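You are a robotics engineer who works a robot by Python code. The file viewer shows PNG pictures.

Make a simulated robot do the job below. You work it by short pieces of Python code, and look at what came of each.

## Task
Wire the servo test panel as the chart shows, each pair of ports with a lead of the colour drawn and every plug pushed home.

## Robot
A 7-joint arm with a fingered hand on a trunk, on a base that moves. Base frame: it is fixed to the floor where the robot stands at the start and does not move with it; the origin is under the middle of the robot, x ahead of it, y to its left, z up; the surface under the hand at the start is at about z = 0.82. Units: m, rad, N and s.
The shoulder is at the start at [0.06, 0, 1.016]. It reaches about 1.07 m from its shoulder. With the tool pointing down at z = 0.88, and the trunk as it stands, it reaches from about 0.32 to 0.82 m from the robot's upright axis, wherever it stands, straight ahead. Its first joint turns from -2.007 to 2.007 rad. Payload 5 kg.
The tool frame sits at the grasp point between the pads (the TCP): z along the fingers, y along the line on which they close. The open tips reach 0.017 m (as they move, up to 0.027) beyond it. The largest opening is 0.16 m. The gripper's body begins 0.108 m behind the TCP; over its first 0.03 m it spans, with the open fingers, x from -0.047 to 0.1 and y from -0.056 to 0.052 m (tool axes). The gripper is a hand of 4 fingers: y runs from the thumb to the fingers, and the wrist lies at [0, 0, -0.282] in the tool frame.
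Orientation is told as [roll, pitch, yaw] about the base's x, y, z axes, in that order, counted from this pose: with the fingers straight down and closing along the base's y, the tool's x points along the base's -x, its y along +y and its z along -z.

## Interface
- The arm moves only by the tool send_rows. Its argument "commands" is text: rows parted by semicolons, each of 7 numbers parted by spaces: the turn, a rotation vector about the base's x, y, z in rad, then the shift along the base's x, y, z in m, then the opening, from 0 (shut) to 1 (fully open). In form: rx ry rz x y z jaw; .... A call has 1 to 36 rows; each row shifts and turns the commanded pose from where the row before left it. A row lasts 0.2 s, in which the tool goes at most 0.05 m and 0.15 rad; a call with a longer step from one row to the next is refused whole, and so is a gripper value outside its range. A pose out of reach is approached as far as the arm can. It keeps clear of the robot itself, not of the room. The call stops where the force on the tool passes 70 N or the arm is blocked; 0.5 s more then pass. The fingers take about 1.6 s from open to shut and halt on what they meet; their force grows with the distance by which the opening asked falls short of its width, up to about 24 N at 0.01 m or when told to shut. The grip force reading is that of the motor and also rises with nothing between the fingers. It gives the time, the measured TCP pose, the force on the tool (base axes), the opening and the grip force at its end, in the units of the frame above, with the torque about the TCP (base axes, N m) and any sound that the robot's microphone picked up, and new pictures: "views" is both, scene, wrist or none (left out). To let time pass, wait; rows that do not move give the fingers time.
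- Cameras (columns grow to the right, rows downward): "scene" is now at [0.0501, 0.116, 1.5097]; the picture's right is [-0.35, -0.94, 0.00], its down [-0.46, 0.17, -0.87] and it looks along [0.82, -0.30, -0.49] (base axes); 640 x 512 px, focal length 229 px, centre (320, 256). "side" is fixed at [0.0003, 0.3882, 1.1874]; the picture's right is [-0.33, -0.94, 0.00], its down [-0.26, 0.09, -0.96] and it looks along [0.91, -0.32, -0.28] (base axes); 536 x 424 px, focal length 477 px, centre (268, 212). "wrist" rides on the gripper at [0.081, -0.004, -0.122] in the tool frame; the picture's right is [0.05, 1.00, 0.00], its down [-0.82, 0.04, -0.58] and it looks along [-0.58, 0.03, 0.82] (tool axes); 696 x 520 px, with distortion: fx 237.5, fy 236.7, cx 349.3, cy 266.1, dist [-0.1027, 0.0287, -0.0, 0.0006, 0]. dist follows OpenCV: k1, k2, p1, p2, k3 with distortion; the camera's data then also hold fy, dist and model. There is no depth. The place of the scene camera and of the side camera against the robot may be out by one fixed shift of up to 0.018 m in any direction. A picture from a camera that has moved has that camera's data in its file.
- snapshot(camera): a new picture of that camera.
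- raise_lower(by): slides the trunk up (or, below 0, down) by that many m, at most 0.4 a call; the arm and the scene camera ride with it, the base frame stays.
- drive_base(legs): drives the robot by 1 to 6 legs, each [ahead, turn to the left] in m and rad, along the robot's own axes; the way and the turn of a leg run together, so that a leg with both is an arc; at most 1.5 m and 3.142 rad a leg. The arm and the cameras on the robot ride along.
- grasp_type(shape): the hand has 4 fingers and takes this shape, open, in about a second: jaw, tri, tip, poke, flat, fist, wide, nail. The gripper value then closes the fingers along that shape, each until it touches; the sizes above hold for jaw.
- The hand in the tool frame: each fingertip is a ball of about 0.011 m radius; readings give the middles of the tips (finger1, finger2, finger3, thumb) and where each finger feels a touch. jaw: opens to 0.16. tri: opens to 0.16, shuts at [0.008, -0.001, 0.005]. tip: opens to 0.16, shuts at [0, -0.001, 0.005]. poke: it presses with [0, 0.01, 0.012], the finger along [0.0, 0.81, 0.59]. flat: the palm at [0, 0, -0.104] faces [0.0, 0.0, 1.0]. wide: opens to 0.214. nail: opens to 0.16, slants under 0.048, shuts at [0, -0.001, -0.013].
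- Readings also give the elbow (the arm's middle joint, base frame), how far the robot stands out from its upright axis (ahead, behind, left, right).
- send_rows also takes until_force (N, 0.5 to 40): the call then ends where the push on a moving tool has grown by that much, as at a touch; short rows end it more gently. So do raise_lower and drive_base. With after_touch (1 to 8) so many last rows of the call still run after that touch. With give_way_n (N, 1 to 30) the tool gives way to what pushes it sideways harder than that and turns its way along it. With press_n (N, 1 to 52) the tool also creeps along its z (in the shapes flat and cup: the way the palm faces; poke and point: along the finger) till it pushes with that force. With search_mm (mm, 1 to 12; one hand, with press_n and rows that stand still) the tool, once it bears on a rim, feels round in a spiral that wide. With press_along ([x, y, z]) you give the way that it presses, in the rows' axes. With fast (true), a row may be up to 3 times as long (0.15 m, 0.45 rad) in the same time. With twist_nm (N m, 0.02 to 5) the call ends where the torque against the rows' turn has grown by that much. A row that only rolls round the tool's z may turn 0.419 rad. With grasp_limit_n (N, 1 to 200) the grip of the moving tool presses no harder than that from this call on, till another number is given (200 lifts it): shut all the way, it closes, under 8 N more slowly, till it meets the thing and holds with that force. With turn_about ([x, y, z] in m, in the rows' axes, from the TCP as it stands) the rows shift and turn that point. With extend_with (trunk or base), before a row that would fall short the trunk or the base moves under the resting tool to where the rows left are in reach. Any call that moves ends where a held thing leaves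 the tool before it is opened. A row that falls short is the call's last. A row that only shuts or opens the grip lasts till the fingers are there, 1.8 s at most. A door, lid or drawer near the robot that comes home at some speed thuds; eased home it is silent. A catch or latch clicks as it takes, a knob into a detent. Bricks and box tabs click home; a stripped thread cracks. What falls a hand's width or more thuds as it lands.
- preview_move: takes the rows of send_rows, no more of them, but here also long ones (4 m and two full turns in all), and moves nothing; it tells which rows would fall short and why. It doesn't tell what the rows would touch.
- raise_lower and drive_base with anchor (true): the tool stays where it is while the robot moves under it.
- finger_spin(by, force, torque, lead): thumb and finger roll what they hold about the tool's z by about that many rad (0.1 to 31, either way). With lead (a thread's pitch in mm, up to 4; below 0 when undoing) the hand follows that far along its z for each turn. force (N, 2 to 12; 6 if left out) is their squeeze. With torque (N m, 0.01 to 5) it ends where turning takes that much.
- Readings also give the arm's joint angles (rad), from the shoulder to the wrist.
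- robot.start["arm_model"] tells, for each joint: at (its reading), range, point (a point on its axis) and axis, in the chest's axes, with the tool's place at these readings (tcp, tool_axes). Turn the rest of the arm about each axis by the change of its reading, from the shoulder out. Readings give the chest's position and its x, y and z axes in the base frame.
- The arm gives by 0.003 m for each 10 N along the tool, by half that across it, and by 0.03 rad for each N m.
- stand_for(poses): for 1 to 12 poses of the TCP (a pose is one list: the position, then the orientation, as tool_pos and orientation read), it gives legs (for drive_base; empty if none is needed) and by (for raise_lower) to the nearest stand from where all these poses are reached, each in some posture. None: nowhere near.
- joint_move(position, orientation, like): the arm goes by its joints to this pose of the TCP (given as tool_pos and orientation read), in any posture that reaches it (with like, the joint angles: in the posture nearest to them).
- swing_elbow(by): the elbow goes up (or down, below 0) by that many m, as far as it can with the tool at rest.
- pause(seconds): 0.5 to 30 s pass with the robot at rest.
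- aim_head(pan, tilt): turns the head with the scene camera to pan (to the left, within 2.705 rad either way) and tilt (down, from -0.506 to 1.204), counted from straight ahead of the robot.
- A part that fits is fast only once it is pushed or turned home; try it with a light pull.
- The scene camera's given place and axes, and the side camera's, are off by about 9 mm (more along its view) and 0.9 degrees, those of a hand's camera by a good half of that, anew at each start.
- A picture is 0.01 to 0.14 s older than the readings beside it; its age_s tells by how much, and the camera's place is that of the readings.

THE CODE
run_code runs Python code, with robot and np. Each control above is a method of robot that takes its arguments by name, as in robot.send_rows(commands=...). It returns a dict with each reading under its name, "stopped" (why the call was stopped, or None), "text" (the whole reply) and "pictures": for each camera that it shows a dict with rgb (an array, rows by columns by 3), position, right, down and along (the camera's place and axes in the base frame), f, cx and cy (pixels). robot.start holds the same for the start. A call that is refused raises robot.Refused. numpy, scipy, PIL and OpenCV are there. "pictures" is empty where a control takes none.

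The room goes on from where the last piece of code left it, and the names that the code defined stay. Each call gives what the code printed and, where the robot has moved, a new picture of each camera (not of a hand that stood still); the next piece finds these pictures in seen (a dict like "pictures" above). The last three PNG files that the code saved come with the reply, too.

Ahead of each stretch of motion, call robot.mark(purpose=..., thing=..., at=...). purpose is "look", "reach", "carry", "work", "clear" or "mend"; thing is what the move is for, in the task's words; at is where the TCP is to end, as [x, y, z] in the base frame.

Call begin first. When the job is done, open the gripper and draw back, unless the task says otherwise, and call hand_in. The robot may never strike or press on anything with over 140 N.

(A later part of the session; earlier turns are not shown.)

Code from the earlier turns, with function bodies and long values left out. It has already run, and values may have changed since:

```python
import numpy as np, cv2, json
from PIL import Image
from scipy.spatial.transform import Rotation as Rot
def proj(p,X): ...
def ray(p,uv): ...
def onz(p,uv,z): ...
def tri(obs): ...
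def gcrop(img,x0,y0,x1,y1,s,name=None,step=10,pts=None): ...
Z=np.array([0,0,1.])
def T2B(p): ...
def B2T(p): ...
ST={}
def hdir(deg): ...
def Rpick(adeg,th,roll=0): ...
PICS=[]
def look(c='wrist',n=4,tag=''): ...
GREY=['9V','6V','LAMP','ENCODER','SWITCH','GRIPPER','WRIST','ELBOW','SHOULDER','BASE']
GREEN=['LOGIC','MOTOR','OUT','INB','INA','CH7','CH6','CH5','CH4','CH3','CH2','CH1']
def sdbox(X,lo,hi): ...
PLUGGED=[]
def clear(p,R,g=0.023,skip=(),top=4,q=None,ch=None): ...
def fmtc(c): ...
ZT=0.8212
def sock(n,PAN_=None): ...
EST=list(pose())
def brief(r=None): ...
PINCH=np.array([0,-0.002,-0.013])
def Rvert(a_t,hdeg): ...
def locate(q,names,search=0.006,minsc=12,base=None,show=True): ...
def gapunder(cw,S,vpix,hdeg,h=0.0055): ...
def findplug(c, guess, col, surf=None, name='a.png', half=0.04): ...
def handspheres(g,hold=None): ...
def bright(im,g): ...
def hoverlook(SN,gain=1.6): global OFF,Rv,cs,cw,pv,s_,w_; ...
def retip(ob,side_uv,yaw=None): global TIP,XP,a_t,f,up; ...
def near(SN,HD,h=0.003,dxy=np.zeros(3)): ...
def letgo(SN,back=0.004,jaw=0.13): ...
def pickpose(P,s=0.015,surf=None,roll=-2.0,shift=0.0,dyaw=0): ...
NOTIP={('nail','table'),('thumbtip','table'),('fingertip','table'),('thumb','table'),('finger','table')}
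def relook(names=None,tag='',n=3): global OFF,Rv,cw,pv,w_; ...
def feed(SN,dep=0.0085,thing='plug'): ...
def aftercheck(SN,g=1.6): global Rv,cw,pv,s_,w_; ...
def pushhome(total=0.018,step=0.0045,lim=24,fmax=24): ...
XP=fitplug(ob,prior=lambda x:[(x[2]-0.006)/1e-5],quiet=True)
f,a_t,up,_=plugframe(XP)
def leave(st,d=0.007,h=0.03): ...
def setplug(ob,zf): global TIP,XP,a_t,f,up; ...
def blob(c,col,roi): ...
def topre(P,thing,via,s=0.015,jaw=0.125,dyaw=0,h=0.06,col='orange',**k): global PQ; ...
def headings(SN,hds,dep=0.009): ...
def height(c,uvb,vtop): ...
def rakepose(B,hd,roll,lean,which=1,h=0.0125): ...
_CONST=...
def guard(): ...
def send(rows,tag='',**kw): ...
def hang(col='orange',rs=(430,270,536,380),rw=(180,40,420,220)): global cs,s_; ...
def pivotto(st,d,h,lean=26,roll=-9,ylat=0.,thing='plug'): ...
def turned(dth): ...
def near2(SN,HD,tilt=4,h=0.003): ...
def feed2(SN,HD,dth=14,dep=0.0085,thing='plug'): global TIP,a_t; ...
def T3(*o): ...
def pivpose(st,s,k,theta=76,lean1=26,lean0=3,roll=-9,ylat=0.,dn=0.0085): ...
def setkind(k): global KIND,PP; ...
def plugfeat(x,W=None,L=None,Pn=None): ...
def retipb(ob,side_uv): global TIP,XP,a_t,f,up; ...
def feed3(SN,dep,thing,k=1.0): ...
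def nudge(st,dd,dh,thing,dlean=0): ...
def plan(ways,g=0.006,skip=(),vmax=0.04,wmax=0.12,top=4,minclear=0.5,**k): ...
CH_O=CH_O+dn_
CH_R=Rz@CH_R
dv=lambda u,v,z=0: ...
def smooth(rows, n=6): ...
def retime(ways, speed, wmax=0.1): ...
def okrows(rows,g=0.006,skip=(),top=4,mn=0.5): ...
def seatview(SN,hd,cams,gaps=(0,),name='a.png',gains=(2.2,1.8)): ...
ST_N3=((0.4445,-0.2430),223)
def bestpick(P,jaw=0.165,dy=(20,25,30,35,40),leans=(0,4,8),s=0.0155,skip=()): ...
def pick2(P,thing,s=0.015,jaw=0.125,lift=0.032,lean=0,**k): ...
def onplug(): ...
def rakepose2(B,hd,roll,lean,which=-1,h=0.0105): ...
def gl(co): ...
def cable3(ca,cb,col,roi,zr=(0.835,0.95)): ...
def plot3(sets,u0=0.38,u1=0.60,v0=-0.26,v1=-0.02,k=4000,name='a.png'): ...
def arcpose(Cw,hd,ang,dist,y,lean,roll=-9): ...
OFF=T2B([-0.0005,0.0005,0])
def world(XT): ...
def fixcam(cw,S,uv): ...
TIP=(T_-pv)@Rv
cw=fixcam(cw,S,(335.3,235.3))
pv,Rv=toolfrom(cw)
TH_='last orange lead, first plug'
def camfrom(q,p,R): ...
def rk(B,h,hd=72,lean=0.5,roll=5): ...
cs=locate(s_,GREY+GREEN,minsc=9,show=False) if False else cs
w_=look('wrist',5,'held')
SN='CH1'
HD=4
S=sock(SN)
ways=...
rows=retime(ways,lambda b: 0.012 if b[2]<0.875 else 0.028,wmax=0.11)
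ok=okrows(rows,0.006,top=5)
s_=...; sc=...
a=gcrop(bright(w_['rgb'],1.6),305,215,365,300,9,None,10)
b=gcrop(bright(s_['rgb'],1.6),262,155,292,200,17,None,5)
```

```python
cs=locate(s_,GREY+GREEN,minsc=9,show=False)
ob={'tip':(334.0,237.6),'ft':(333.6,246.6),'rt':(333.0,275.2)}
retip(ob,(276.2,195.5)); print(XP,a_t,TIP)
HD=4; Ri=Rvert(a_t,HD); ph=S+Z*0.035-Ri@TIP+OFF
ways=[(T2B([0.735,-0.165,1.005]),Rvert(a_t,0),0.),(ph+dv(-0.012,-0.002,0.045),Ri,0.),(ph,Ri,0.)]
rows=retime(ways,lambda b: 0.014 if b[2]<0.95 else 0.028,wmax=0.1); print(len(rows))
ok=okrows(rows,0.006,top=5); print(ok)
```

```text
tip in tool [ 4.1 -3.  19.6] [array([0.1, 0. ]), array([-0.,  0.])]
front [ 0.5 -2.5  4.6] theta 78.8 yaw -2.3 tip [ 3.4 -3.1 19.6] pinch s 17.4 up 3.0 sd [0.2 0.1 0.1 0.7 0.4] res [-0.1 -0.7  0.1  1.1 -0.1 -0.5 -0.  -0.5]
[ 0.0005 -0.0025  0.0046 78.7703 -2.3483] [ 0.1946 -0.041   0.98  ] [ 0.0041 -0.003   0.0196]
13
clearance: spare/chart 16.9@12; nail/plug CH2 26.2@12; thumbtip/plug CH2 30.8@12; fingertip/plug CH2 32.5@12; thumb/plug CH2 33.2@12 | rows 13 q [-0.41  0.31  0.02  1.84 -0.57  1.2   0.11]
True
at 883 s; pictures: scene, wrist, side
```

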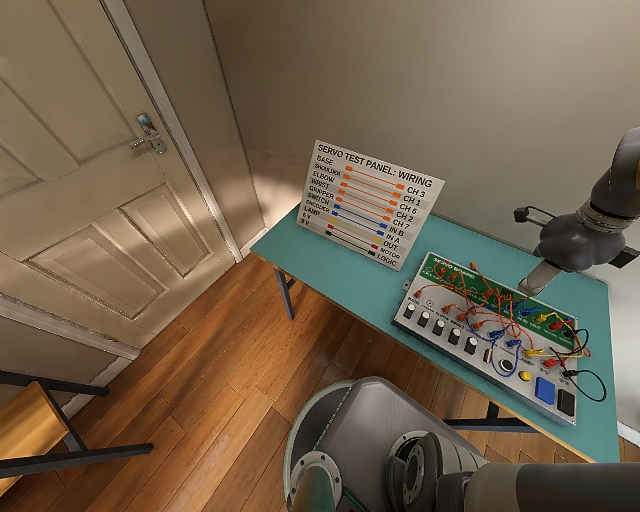

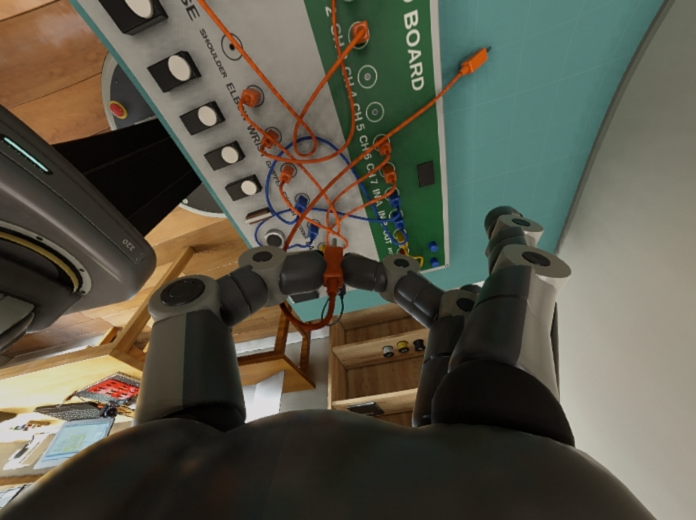

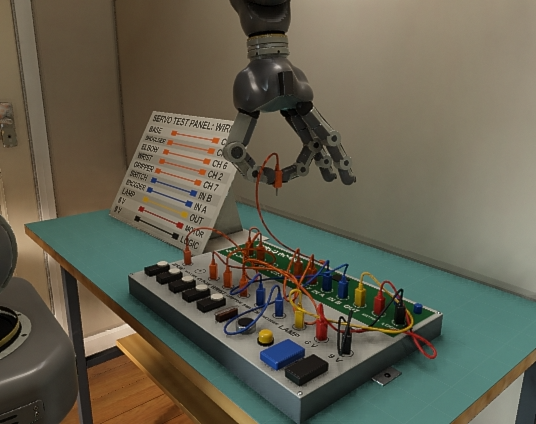

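```python
def chartclear(p,R,g): return [(v,a) for v,a,b in clear(p,R,g,top=60) if b.startswith('chart')][:2]
for hd in (-8,-4,0,4):
    Ri=Rvert(a_t,hd)
    print(hd,[chartclear(S+Z*h-Ri@TIP,Ri,g) for h,g in ((0.08,0.006),(0.035,0.006),(-0.02,0.006),(-0.015,0.02),(0.06,0.02))])
```

```text
-8 [[(np.float64(29.6), 'spare'), (np.float64(49.4), 'palm')], [(np.float64(23.8), 'spare'), (np.float64(30.9), 'palm')], [(np.float64(5.2), 'camera'), (np.float64(13.4), 'palm')], [(np.float64(7.6), 'camera'), (np.float64(14.6), 'palm')], [(np.float64(26.4), 'spare'), (np.float64(40.9), 'palm')]]
-4 [[(np.float64(26.3), 'spare'), (np.float64(50.8), 'palm')], [(np.float64(20.7), 'spare'), (np.float64(31.8), 'palm')], [(np.float64(11.8), 'camera'), (np.float64(12.8), 'palm')], [(np.float64(14.2), 'palm'), (np.float64(14.3), 'camera')], [(np.float64(23.0), 'spare'), (np.float64(42.1), 'palm')]]
0 [[(np.float64(22.1), 'spare'), (np.float64(52.5), 'palm')], [(np.float64(17.9), 'spare'), (np.float64(33.0), 'palm')], [(np.float64(12.8), 'palm'), (np.float64(12.8), 'spare')], [(np.float64(13.6), 'spare'), (np.float64(14.4), 'palm')], [(np.float64(18.8), 'spare'), (np.float64(43.7), 'palm')]]
4 [[(np.float64(18.2), 'spare'), (np.float64(49.6), 'finger')], [(np.float64(15.3), 'spare'), (np.float64(34.6), 'palm')], [(np.float64(11.3), 'spare'), (np.float64(13.4), 'palm')], [(np.float64(10.9), 'spare'), (np.float64(15.0), 'palm')], [(np.float64(15.2), 'spare'), (np.float64(45.5), 'palm')]]
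at 883 s; pictures: none, as the robot has not moved
```

```python
HD=1; Ri=Rvert(a_t,HD); ph=S+Z*0.035-Ri@TIP+OFF
ways=[(T2B([0.735,-0.16,1.005]),Rvert(a_t,-3),0.),(ph+dv(-0.012,0,0.045),Ri,0.),(ph,Ri,0.)]
rows=retime(ways,lambda b: 0.012 if b[2]<0.95 else 0.028,wmax=0.1)
if okrows(rows,0.006,top=4):
    robot.mark(purpose='carry',thing=TH_+' to CH1',at=list(ph)); send(rows); brief(); hoverlook(SN); print(ST['elbow'])
```

```text
clearance: spare/chart 19.0@12; nail/plug CH2 26.5@12; thumbtip/plug CH2 31.3@12; fingertip/plug CH2 32.0@12 | rows 13 q [-0.41  0.32  0.02  1.83 -0.57  1.22  0.15]
t 886.2 T [ 0.8289 -0.1746  0.9122] F [-0.2 -0.3 -0.8] M [0.02, 0.05, 0.0] gap 0.005 grip 5.2 | stop: 
   touch [None, [0.0002, 0.0037, -0.0095], None, [-0.0002, -0.0071, -0.0113]]
located wrist ['SHOULDER', 'BASE', 'CH5', 'CH2', 'CH1'] shift [-0.6  0.4  0.3] rot [-0.4  0.8 -0.4] rms 0.06
tip rel socket [-1.6 -0.6 36.2] tilt [ 0.3 -0.1]
[0.6371, 0.429, 1.3705]
at 886 s; pictures: scene, wrist, side, a.png
```

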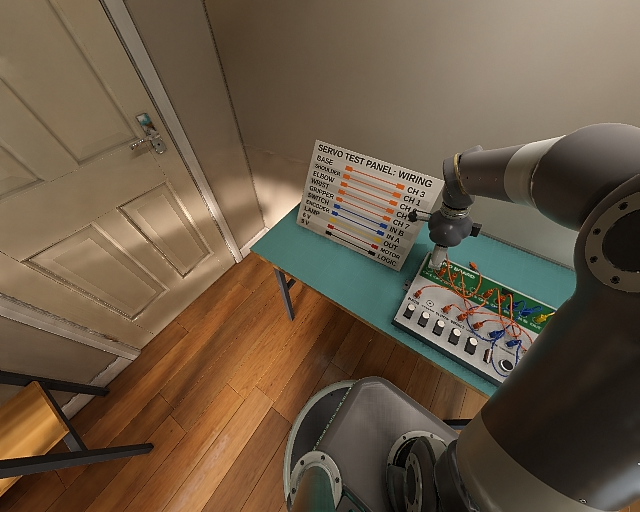

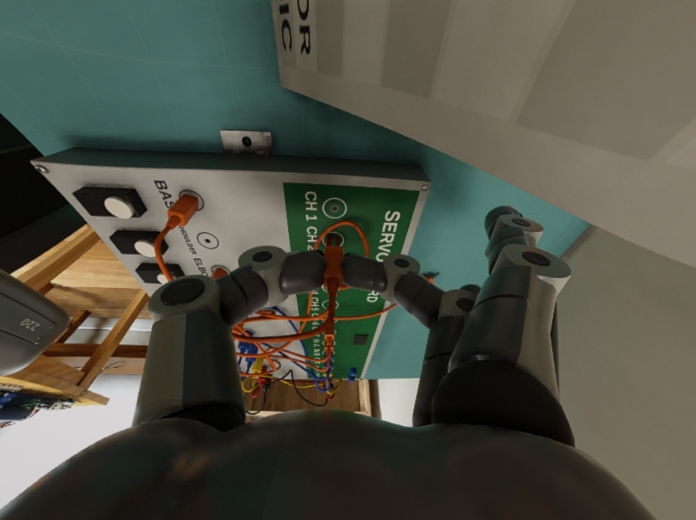

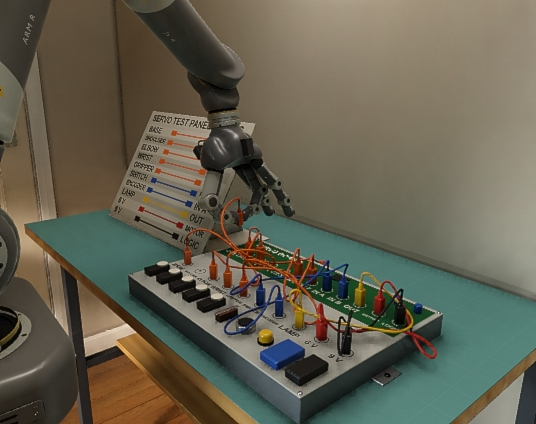

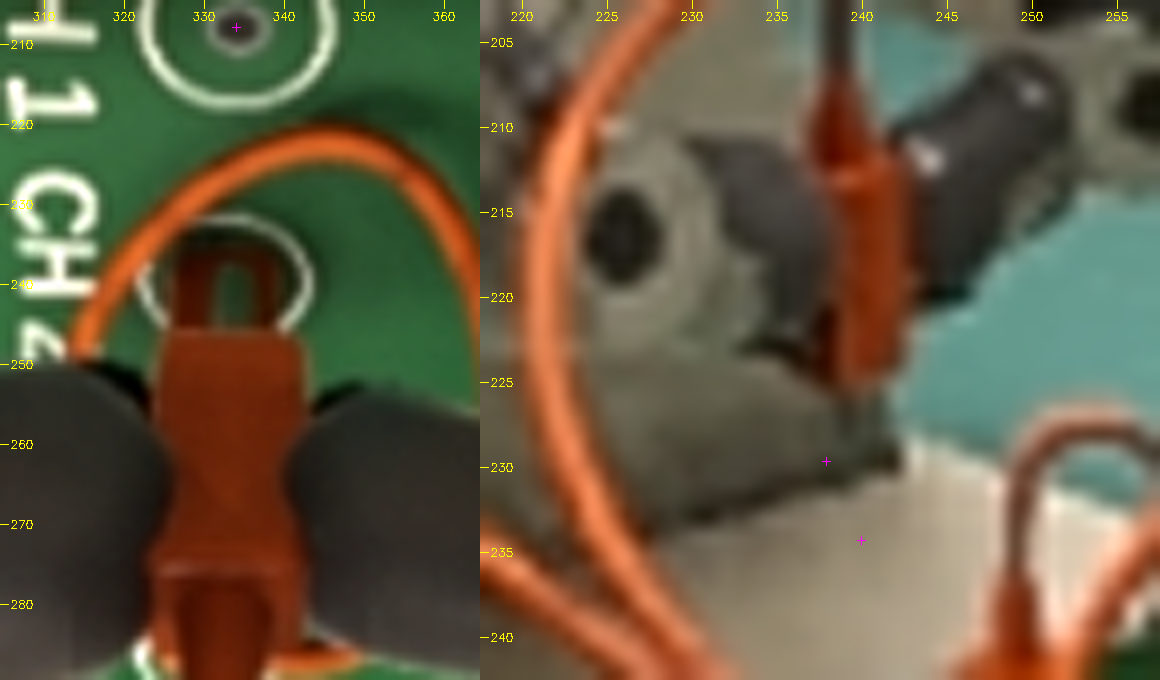

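```python
print('chart corner',B2T(onz(cw,(282,87),ZT+0.002)[0]))
print('model edge px',proj(cw,[T2B(np.array([0.910,-0.1375,ZT])*(1-k)+np.array([0.915,-0.283,1.085])*k) for k in (0,0.2,0.4,0.55)]).round(0))
if True:
    r=near(SN,HD,0.003); hoverlook(SN)
```

```text
chart corner [ 0.908  -0.1317  0.8232]
model edge px [[291.  84.]
 [330.  98.]
 [404. 127.]
 [516. 176.]]
t 887.9 T [ 0.8322 -0.1727  0.8774] F [ 0.8 -0.5 -0.5] M [0.0, 0.02, -0.01] gap 0.005 grip 4.6 | stop: 
   touch [None, [0.0002, 0.0049, -0.0103], None, [0.0003, -0.0088, -0.0108]]
located wrist ['SHOULDER', 'BASE', 'CH4', 'CH1'] shift [-0.6  0.8 -0.5] rot [ 0.9  1.1 -1.5] rms 0.04
tip rel socket [-0.   1.4  2.1] tilt [-0.  -0.1]
at 888 s; pictures: scene, wrist, side, a.png
```

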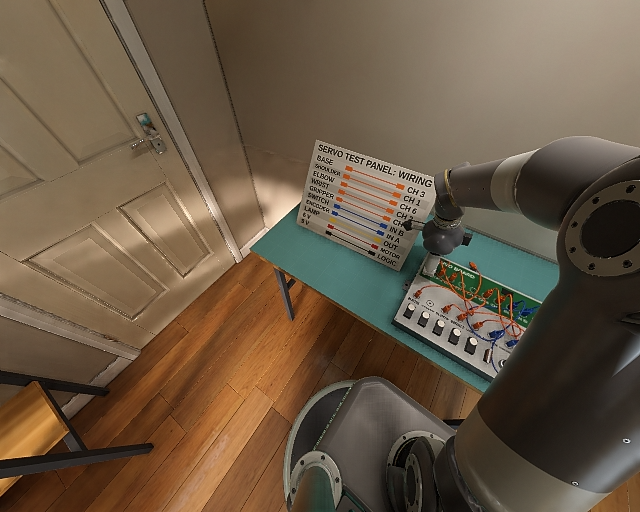

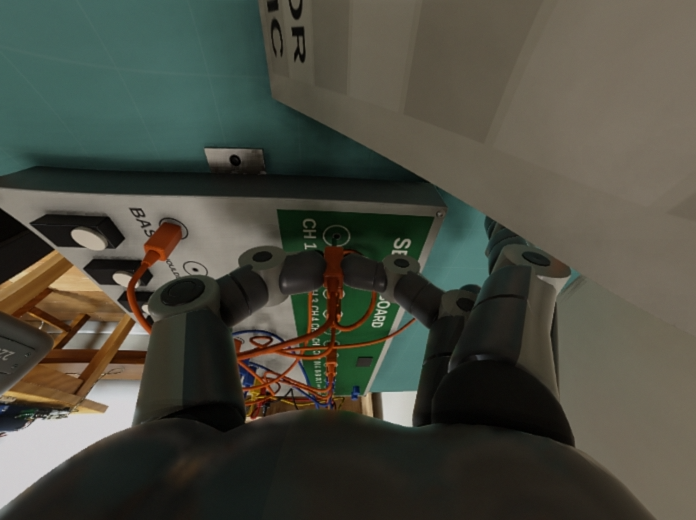

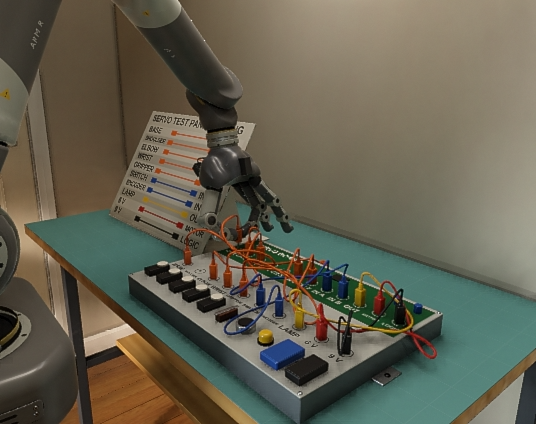

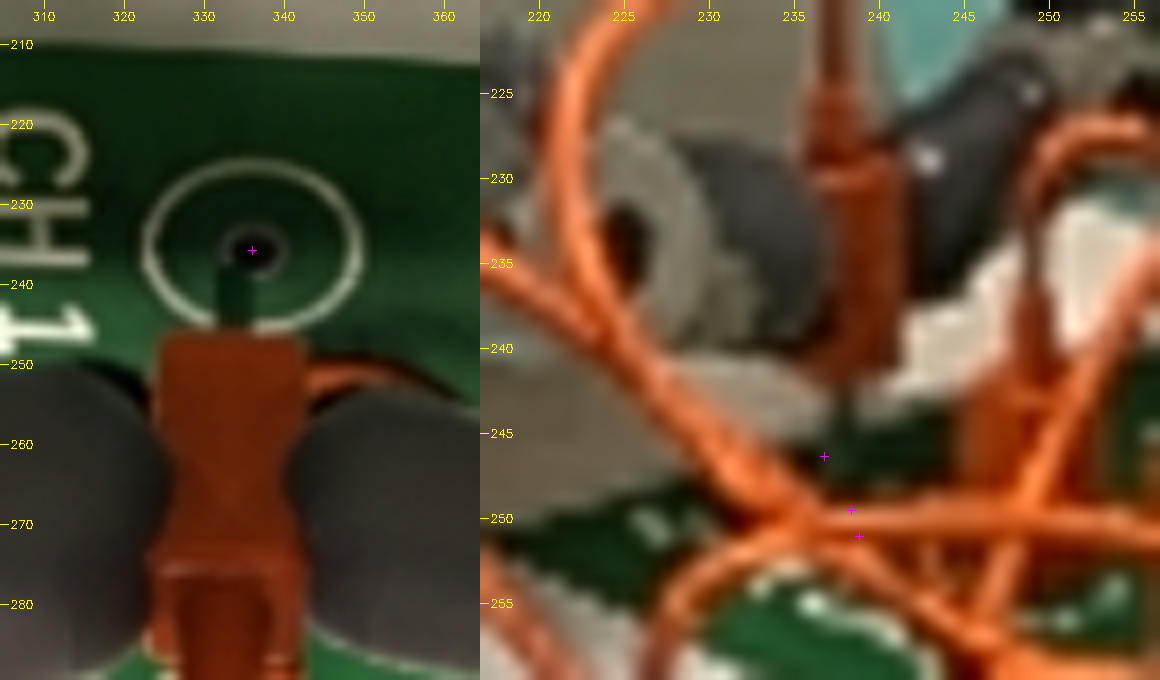

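```python
hv=[p for p in PICS if p['tag']=='hovCH1' and p['cam']=='wrist']; ca=locate(hv[0],GREY+GREEN,show=False)
a=gcrop(bright(hv[0]['rgb'],1.6),260,60,620,250,3,None,20); b=gcrop(bright(hv[1]['rgb'],1.6),260,80,620,270,3,None,20)
Image.fromarray(np.vstack([a,b])).save('a.png')
so=[p for p in PICS if p['tag']=='o4' and p['cam']=='side'][-2]
gcrop(bright(so['rgb'],1.3),180,110,280,265,6,'b.png',10)
```

```text
at 888 s; pictures: a.png, b.png
```

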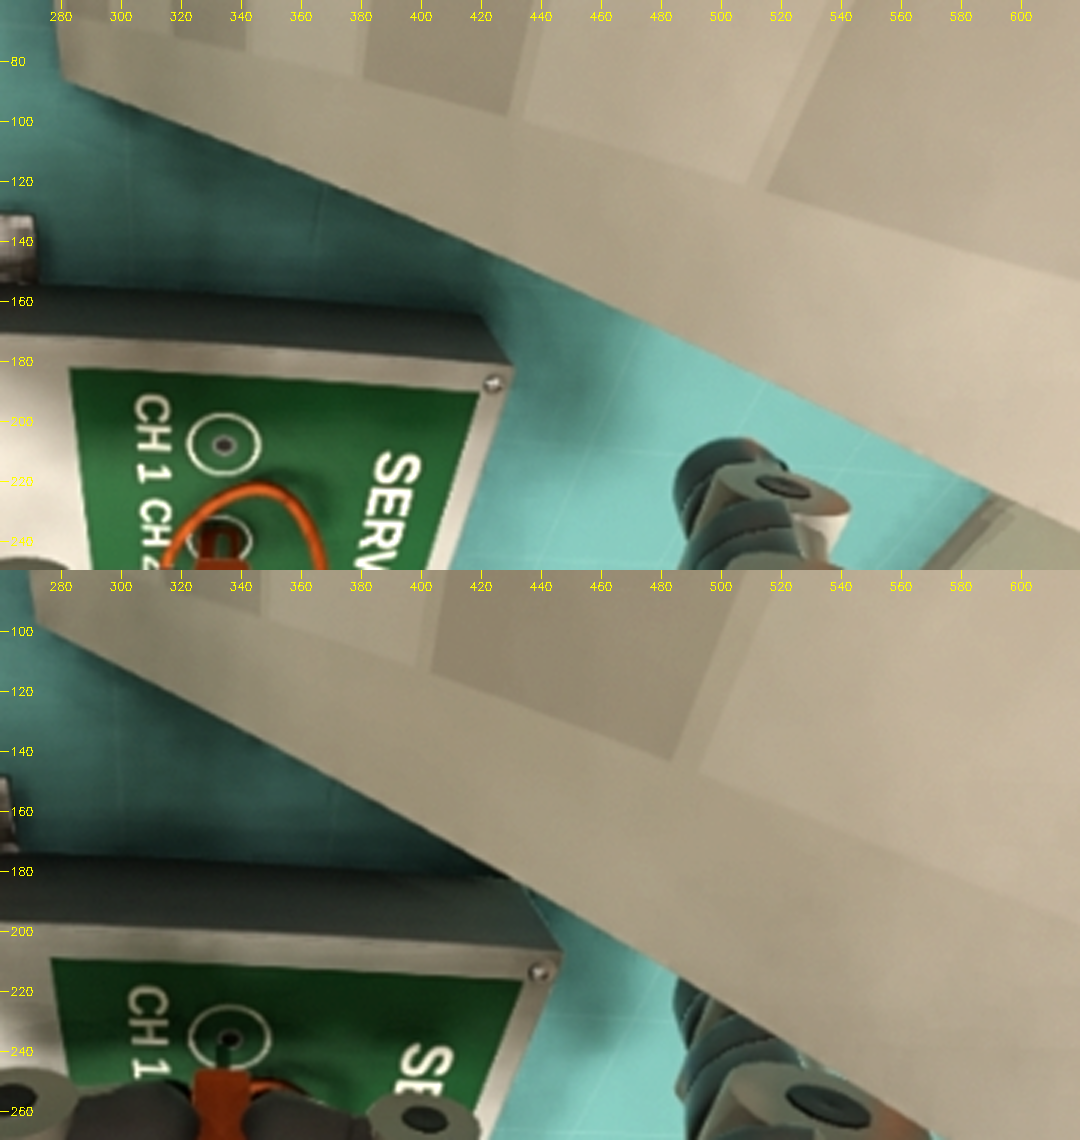

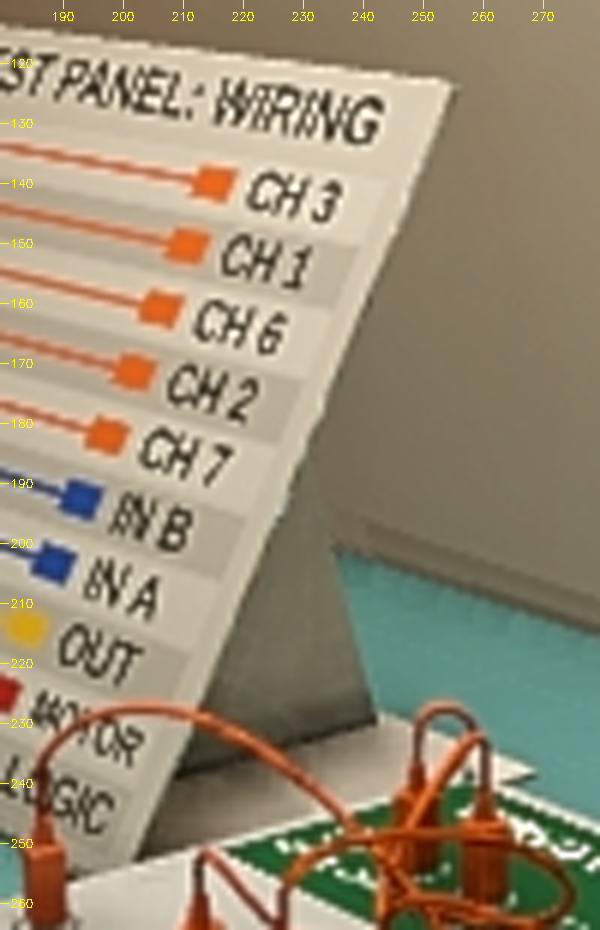

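```python
from scipy.optimize import least_squares
obsE=[(ca,[(281,86.5),(400,134),(520,188),(588,222)]),(cw,[(272,97.5),(400,165.5),(500,224),(570,267)]),(cs,[(254.3,123.5),(227.5,188),(201,252.5)])]
def resE(x):
    A=T2B([x[0],x[1],ZT]); Bp=T2B([x[2],x[3],1.085]); d=(Bp-A)/np.linalg.norm(Bp-A); out=[]
    for c,pts in obsE:
        for uv in pts:
            r_=ray(c,uv)[0]; n=np.cross(d,r_); n/=np.linalg.norm(n); out.append((A-c['position'])@n*1e3)
    return out
sol=least_squares(resE,[0.91,-0.1375,0.915,-0.283]); print(sol.x,np.round(sol.fun,1))
print('model',B2T(T2B(CH_O)) , CH_O+CH_R@np.array([0,0.305,0]), CH_R.round(3))
x=sol.x; A=np.array([x[0],x[1],ZT]); Bp=np.array([x[2],x[3],1.085]); ey=(Bp-A)/np.linalg.norm(Bp-A); ex=CH_R[:,0]-ey*(CH_R[:,0]@ey); ex/=np.linalg.norm(ex); ez=np.cross(ex,ey); print(ez)
def chartd(p,R,g):
    nm,C,r=handspheres(g); X=B2T(C@R.T+p); L=(X-A)@np.stack([ex,ey,ez],1); d=sdbox(L,(0,0,-.004),(.41,.305,0.0))-r; o=np.argsort(d); seen_=[];res=[]
    for i in o:
        if nm[i] not in seen_: seen_.append(nm[i]); res.append((nm[i],round(d[i]*1e3,1)))
    return res[:3]
for dz in (0,-0.01,-0.0175,-0.022): print(dz,chartd(pv+Z*dz+dv(0,-0.0014,0),Rv,0.006))
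```

```text
[ 0.9092 -0.1271  0.9148 -0.2792] [ 0.2  0.2 -0.   0.1 -0.2 -0.  -0.1 -0.2  0.1 -0.2  0.1]
model [ 0.91   -0.1375  0.822 ] [ 0.9173 -0.2853  1.0887] [[ 0.999  0.024  0.043]
 [ 0.049 -0.484 -0.873]
 [ 0.     0.875 -0.485]]
[ 0.0425 -0.8651 -0.4997]
0 [('spare', np.float64(14.9)), ('palm', np.float64(17.5)), ('camera', np.float64(25.1))]
-0.01 [('spare', np.float64(14.1)), ('palm', np.float64(14.3)), ('camera', np.float64(20.1))]
-0.0175 [('palm', np.float64(12.1)), ('spare', np.float64(13.1)), ('camera', np.float64(16.4))]
-0.022 [('palm', np.float64(11.0)), ('spare', np.float64(12.7)), ('camera', np.float64(14.1))]
at 888 s; pictures: none, as the robot has not moved
```

```python
CH_O=CH_O+np.array([-0.0005,0.005,0])
ok=feed3(SN,0.008,TH_,k=0.85); print(ok); aftercheck(SN)
```

```text
Traceback (most recent call last):
  File "code358", line 2, in <module>
    ok=feed3(SN,0.008,TH_,k=0.85); print(ok); aftercheck(SN)
  File "code171", line 5, in feed3
    r=send(line(d+Z*up_,2,0.0)+line(-Z*(hgt+up_+0.0045),4,0.0),until_force=3,grasp_limit_n=8); brief()
  File "code127", line 13, in send
    guard(); return _send0(rows,tag,**kw)
    ~~~~~^^
  File "code127", line 10, in guard
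    assert same,'constant %s was overwritten'%k
           ^^^^
AssertionError: constant CH_O was overwritten
at 888 s; pictures: none, as the robot has not moved
```

```python
_CONST['CH_O']=CH_O.copy()
ok=feed3(SN,0.008,TH_,k=0.85); print(ok); aftercheck(SN)
```

```text
t 889.4 T [ 0.8325 -0.1754  0.8727] F [-0.2  0.7  1.1] M [-0.01, -0.01, -0.02] gap 0.0043 grip 8.5 | stop: 
   touch [None, [-0.0001, 0.0038, -0.0081], None, [0.0007, -0.0082, -0.0067]]
t 890.1 T [ 0.8325 -0.1747  0.8704] F [-0.8  1.   2.9] M [-0.01, 0.02, 0.0] gap 0.0043 grip 8.1 | stop: 
   touch [None, [0.0005, 0.0042, -0.0081], None, [0.0001, -0.0076, -0.0063]]
True
tip rel socket [ 0.6 -0.4 -5.3]
at 890 s; pictures: scene, wrist, side, a.png
```

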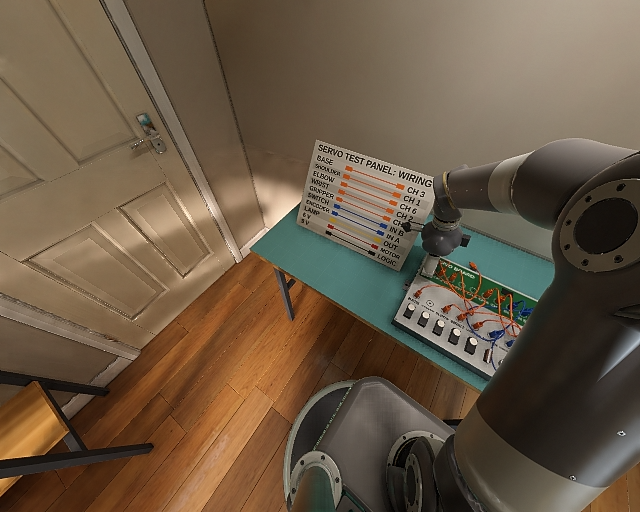

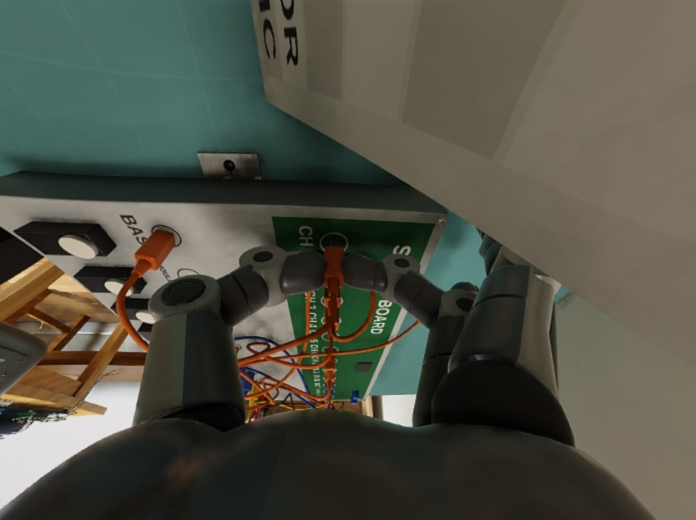

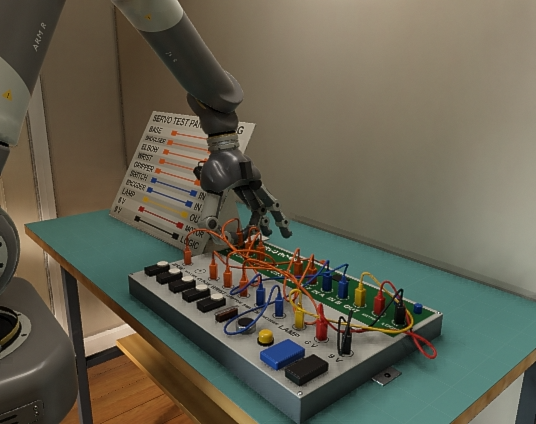

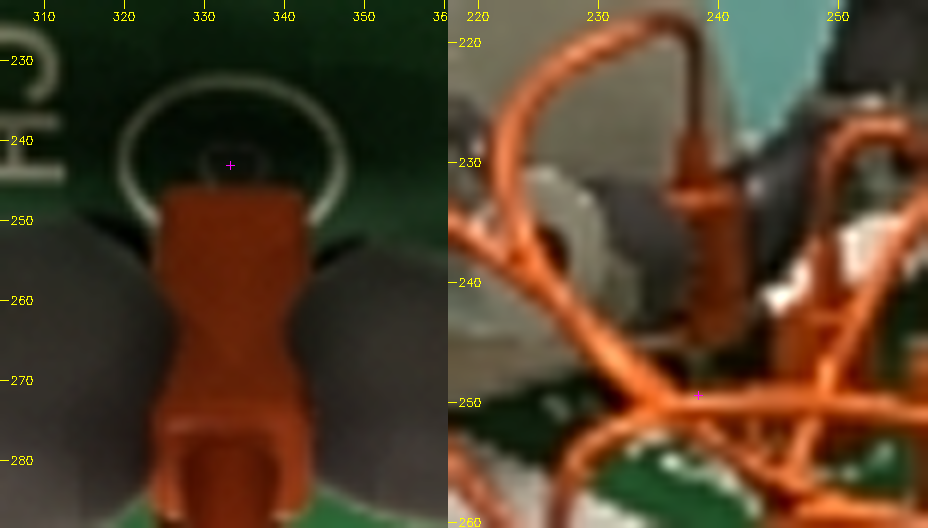

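```python
h=pushhome(0.016,lim=22); print('heard',h); aftercheck(SN)
```

```text
F [0.2 1.3 5.3] z 0.8666  
  F [0.4 1.6 6.6] z 0.8627  
** tool is 5.0 mm from its aim
  F [-1.2  0.6 12. ] z 0.8602 snap 
** tool is 7.6 mm from its aim
  F [-2.   3.7 17.1] z 0.8598
heard True
tip rel socket [  0.2  -0.4 -15.2]
at 894 s; pictures: scene, wrist, side, a.png
```

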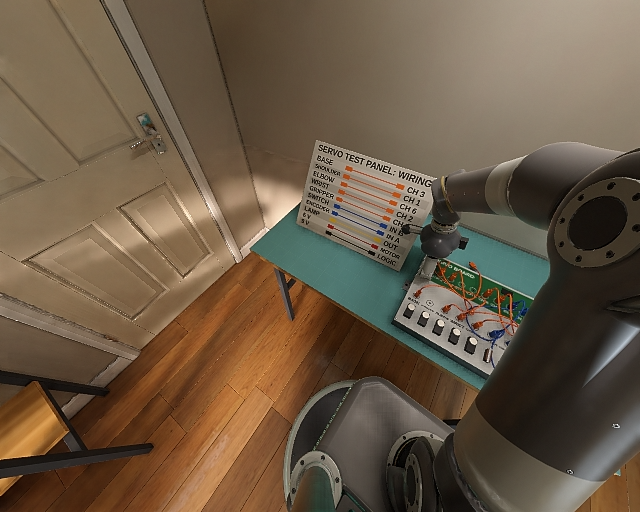

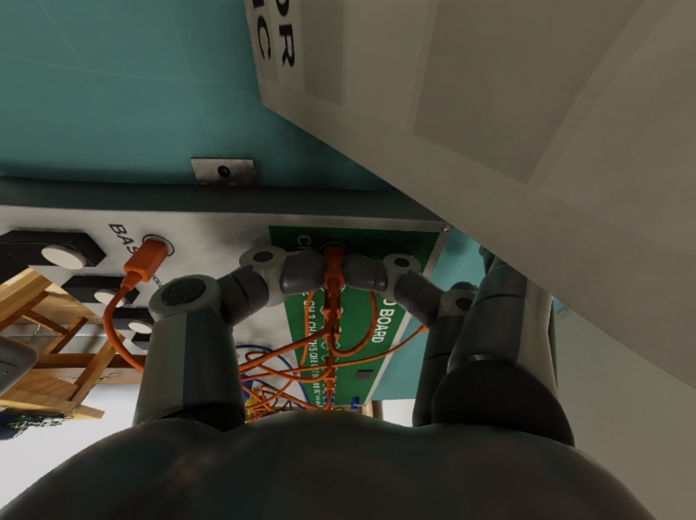

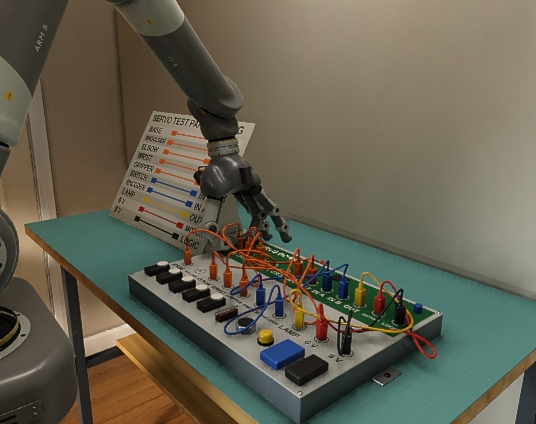

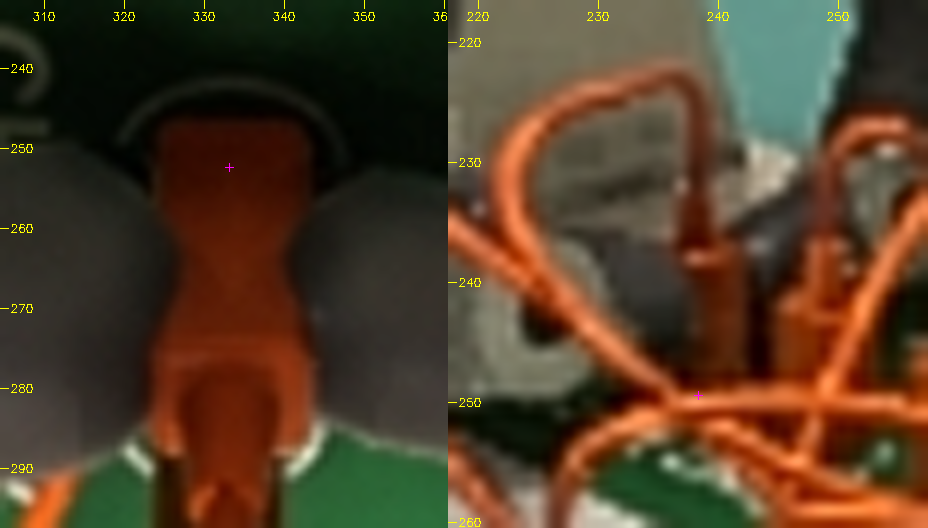

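```python
print('gap',gapunder(cw,S,246.2,HD)); PLUGGED.append('CH1')
Pq=np.array([0.7135,-0.291,298.])
for d in (-25,-18,-12,-6,0):
    pg,R=pickpose(Pq,0.016,dyaw=d); print(d,fmtc(clear(pg,R,0.155*.16,set(NOTIP)|{('spare','table')},top=4)))
letgo(SN,jaw=0.11)
print([chartd(EST[0]-OFF+Z*dz,EST[1],0.0176) for dz in (0,0.03)])
```

```text
gap 0.1182226216241298
-25 spare/panel 5.6; thumb/panel 23.5; thumbtip/panel 30.2; finger/panel 31.8
-18 thumb/panel 15.3; spare/panel 18.2; thumbtip/panel 27.3; nail/panel 32.5
-12 thumb/panel 8.4; thumbtip/panel 24.8; spare/panel 28.3; nail/panel 31.0
-6 thumb/panel 1.8; thumbtip/panel 22.4; nail/panel 29.7; spare/panel 37.6
0 thumb/panel -4.4; thumbtip/panel 20.1; nail/panel 28.5; fingertip/panel 43.7
[[('palm', np.float64(11.0)), ('spare', np.float64(12.9)), ('camera', np.float64(13.9))], [('spare', np.float64(15.0)), ('palm', np.float64(20.3)), ('camera', np.float64(28.8))]]
at 896 s; pictures: scene, wrist, side
```

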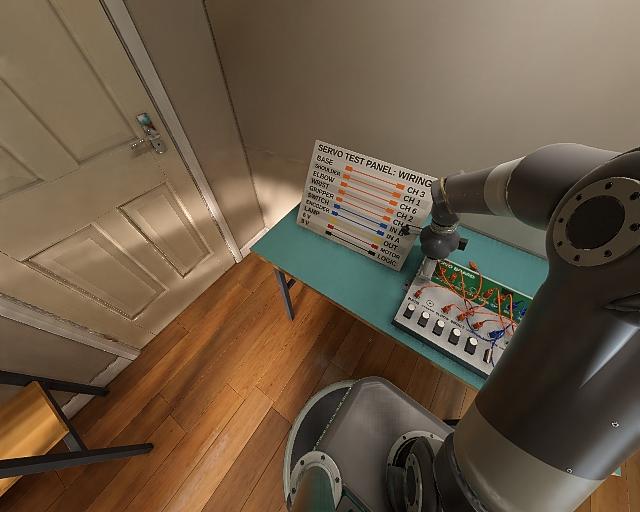

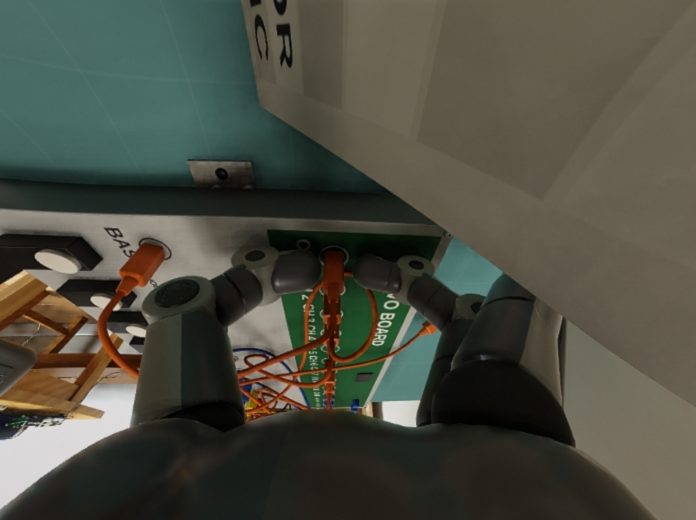

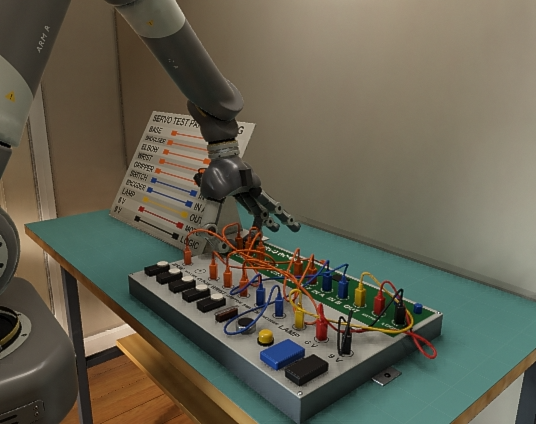

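```python
TH_='last orange lead, second plug'; p0_,R0_=EST[0].copy(),EST[1].copy(); jaw=0.155
pg,Rg=pickpose(Pq,0.016,None,dyaw=-15)
ways=[(p0_+Z*0.05,R0_,0.11),(p0_+Z*0.105+dv(-0.02,-0.003,0),Rpick(-2,7,-1),0.11),(T2B([0.752,-0.225,0.985]),Rpick(-30,3,-1),0.13),(T2B([0.716,-0.285,0.935]),Rpick(-70,0,-2),jaw),(pg+Z*0.06-hdir(283)*0.004,Rg,jaw)]
rows=retime(ways,lambda b: 0.016 if b[2]<0.93 else 0.03,wmax=0.11)
ok=okrows(rows,None,skip=('plug CH1',),top=6); print(ok)
p,R=EST[0].copy(),EST[1].copy(); m=[]
for w__ in rows:
    R=Rot.from_rotvec(w__[:3]).as_matrix()@R; p=p+w__[3:6]; m.append(chartd(p-OFF,R,0.02)[0][1])
print(np.round(m))
if ok and min(m)>10:
    robot.mark(purpose='reach',thing=TH_,at=list(pg)); send(rows); brief(); relook(tag='pre'); Pn=findplug(cw,Pq,'orange')
    gcrop(bright(w_['rgb'],1.5),290,170,390,270,8,'b.png',10)
```

```text
clearance: nail/panel 4.0@0; thumbtip/panel 6.4@0; thumb/panel 7.1@0; fingertip/panel 8.0@0; finger/panel 9.9@0; palm/chart 11.3@0 | rows 23 q [-0.25  0.56 -0.22  1.55 -0.24  1.23  0.97]
True
[ 12.  15.  15.  17.  24.  37.  55.  72.  73.  71.  72.  78.  85.  96. 109. 109. 109. 111. 115. 120. 124. 128. 130.]
t 900.7 T [ 0.7075 -0.2835  0.8804] F [-0.1 -0.9 -0.4] M [0.01, -0.02, 0.0] gap 0.024 grip 0.1 | stop: 
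OFF [ 0.7  0.9 -1.2]
orange plug at [ 0.7165 -0.283 ] dir 296.4 fit 1.00
at 901 s; pictures: scene, wrist, side, a.png, b.png
```

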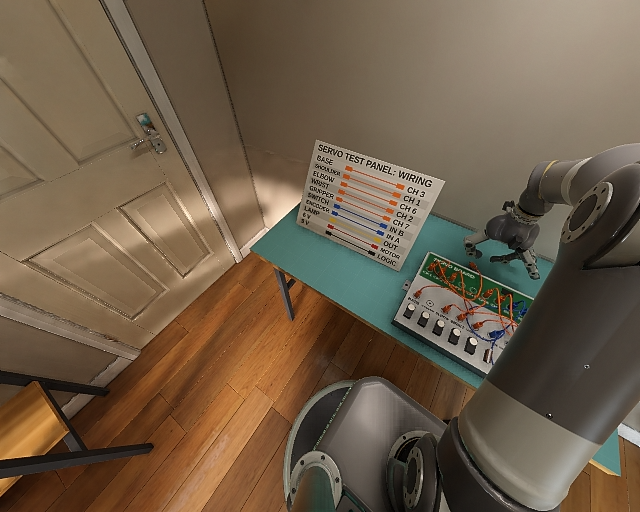

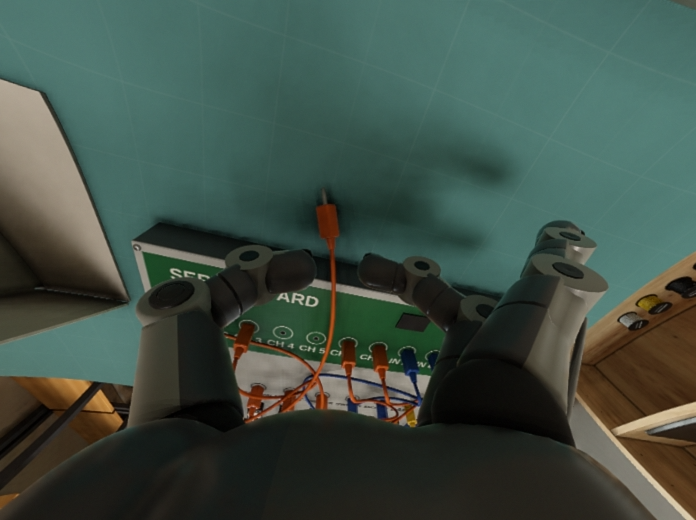

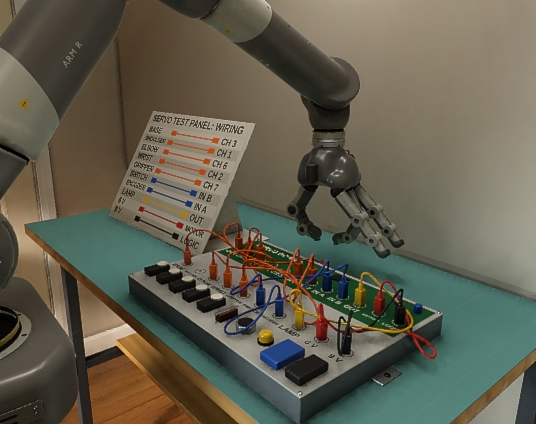

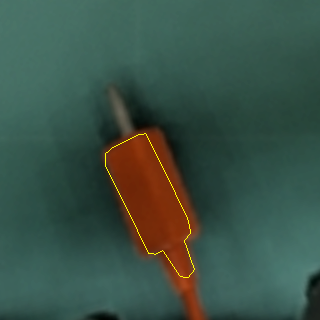

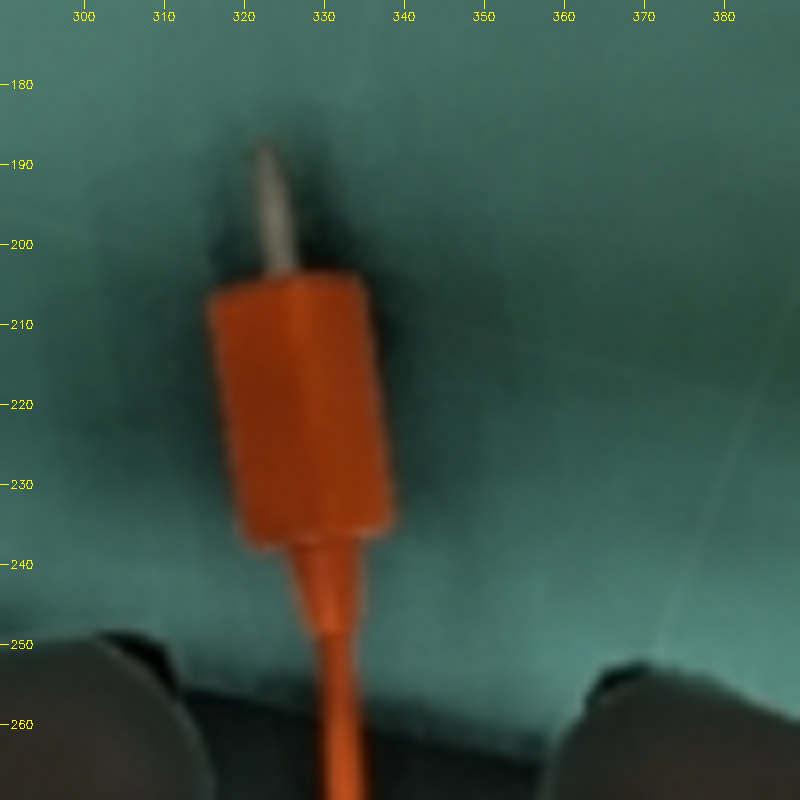

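```python
wm=[p for p in PICS if p['tag']=='o4mid'][-1]; cm=locate(wm,GREY+GREEN,show=False)
for nm,a_,b_ in (('tip',(322.4,188),(490.2,46.6)),('boot end',(330.7,248.5),(460.5,72.8))):
    X,e=tri([(cw,a_),(cm,b_)]); print(nm,B2T(X).round(4),'h %.1f'%((X[2]-ZT)*1e3),e)
tp=onz(cw,(322.4,188),ZT+0.0016)[0]; print(B2T(tp))
r_=ray(cw,(330.7,248.5))[0]
for t in np.arange(0.17,0.23,0.004):
    X=cw['position']+r_*t; print(round(t,3),B2T(X).round(4),'h %.1f'%((X[2]-ZT)*1e3),'len %.1f'%(np.linalg.norm(X-tp)*1e3))
```

```text
tip [ 0.7241 -0.3085  0.8252] h 4.0 [array([2.1, 0.8]), array([ 0.3, -2.1])]
boot end [ 0.7095 -0.2688  0.8447] h 23.5 [array([-0.8, -0.2]), array([0. , 0.7])]
[ 0.7258 -0.308   0.8228]
0.17 [ 0.7107 -0.2791  0.8628] h 41.6 len 51.6
0.174 [ 0.7103 -0.2771  0.8593] h 38.1 len 50.3
0.178 [ 0.71   -0.2752  0.8559] h 34.7 len 49.2
0.182 [ 0.7096 -0.2732  0.8524] h 31.2 len 48.5
0.186 [ 0.7093 -0.2712  0.8489] h 27.7 len 48.1
0.19 [ 0.7089 -0.2692  0.8455] h 24.3 len 48.0
0.194 [ 0.7085 -0.2672  0.842 ] h 20.8 len 48.3
0.198 [ 0.7082 -0.2652  0.8386] h 17.4 len 48.9
0.202 [ 0.7078 -0.2633  0.8351] h 13.9 len 49.8
0.206 [ 0.7075 -0.2613  0.8317] h 10.5 len 51.0
0.21 [ 0.7071 -0.2593  0.8282] h 7.0 len 52.5
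0.214 [ 0.7068 -0.2573  0.8248] h 3.6 len 54.2
0.218 [ 0.7064 -0.2553  0.8213] h 0.1 len 56.2
0.222 [ 0.7061 -0.2534  0.8178] h -3.4 len 58.3
0.226 [ 0.7057 -0.2514  0.8144] h -6.8 len 60.7
at 901 s; pictures: none, as the robot has not moved
```

```python
tipW=T2B([0.7253,-0.3082,ZT+0.002]); bootW=T2B([0.7092,-0.269,ZT+0.0238])
axW=(tipW-bootW)/np.linalg.norm(tipW-bootW); pinW=tipW+(bootW-tipW)*0.636
print(PINCH,B2T(pinW),B2T(axW), 'px',proj(cw,[pinW,tipW+(bootW-tipW)*0.303,tipW+(bootW-tipW)*0.788]).round(1))
for hd in (276,280,284,288,292):
  for le in (0,-6):
    R=Rpick(hd,le,-2); pg=pinW-R@PINCH
    print(hd,le,B2T(pg).round(4),fmtc(clear(pg,R,0.15*.16,top=4)),'| shut',fmtc(clear(pg,R,0.007,top=2)))
```

```text
[ 0.    -0.002 -0.013] [ 0.7151 -0.2833  0.8371] [ 0.3378 -0.8226 -0.4574] px [[327.7 226.6]
 [325.2 206.5]
 [328.8 235.7]]
276 0 [ 0.7126 -0.2835  0.8241] nail/table 2.8; thumbtip/table 4.2; thumb/table 5.0; fingertip/table 5.7 | shut spare/table -7.2; nail/table 3.1
276 -6 [ 0.7125 -0.2822  0.8242] nail/table 2.1; thumbtip/table 4.2; thumb/table 4.9; fingertip/table 5.7 | shut spare/table -10.3; nail/table 2.4
280 0 [ 0.7126 -0.2837  0.8241] nail/table 2.8; thumbtip/table 4.2; thumb/table 5.0; fingertip/table 5.7 | shut spare/table -7.2; nail/table 3.1
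280 -6 [ 0.7124 -0.2824  0.8242] nail/table 2.1; thumbtip/table 4.2; thumb/table 4.9; fingertip/table 5.7 | shut spare/table -10.3; nail/table 2.4
284 0 [ 0.7127 -0.2839  0.8241] nail/table 2.8; thumbtip/table 4.2; thumb/table 5.0; fingertip/table 5.7 | shut spare/table -7.2; nail/table 3.1
284 -6 [ 0.7124 -0.2825  0.8242] nail/table 2.1; thumbtip/table 4.2; thumb/table 4.9; fingertip/table 5.7 | shut spare/table -10.3; nail/table 2.4
288 0 [ 0.7127 -0.284   0.8241] nail/table 2.8; thumb/panel 3.1; thumbtip/table 4.2; thumb/table 5.0 | shut spare/table -7.2; nail/table 3.1
288 -6 [ 0.7123 -0.2827  0.8242] nail/table 2.1; thumbtip/table 4.2; thumb/table 4.9; fingertip/table 5.7 | shut spare/table -10.3; nail/table 2.4
292 0 [ 0.7128 -0.2842  0.8241] thumb/panel -0.9; nail/table 2.8; thumbtip/table 4.2; thumb/table 5.0 | shut spare/table -7.2; thumb/panel 1.6
292 -6 [ 0.7123 -0.2829  0.8242] thumb/panel 1.6; nail/table 2.1; thumbtip/table 4.2; thumb/table 4.9 | shut spare/table -10.3; nail/table 2.4
at 901 s; pictures: none, as the robot has not moved
```

```python
jaw=0.165; Rg=Rpick(282,0,-2); pg=pinW-Rg@PINCH+OFF
rows=plan([(pg+Z*0.03,Rg,jaw),(pg+Z*0.018,Rg,jaw)],g=jaw*.16,skip=NOTIP,vmax=0.014)
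if rows is not None:
    robot.mark(purpose='reach',thing=TH_,at=list(pg)); send(rows); brief(); relook(tag='pre2')
    gcrop(bright(w_['rgb'],1.6),290,190,390,300,8,'a.png',10,proj(cw,[tipW,pinW,bootW]))
    print('pinch rel',(B2T(pv+Rv@PINCH-pinW)*1e3).round(1))
```

```text
clearance: thumb/panel 13.0@4; thumbtip/panel 21.2@3; spare/panel 22.0@4; spare/table 26.1@4 | rows 5 q [-0.26  0.6  -0.22  1.58 -0.2   1.13  1.01]
t 902.0 T [ 0.7139 -0.285   0.8408] F [-0.7 -0.4 -0.4] M [-0.04, 0.02, 0.0] gap 0.0254 grip 0.2 | stop: 
OFF [-0.4  0.9 -1.2]
pinch rel [ 1.8 -0.9 18.4]
at 902 s; pictures: scene, wrist, side, a.png
```

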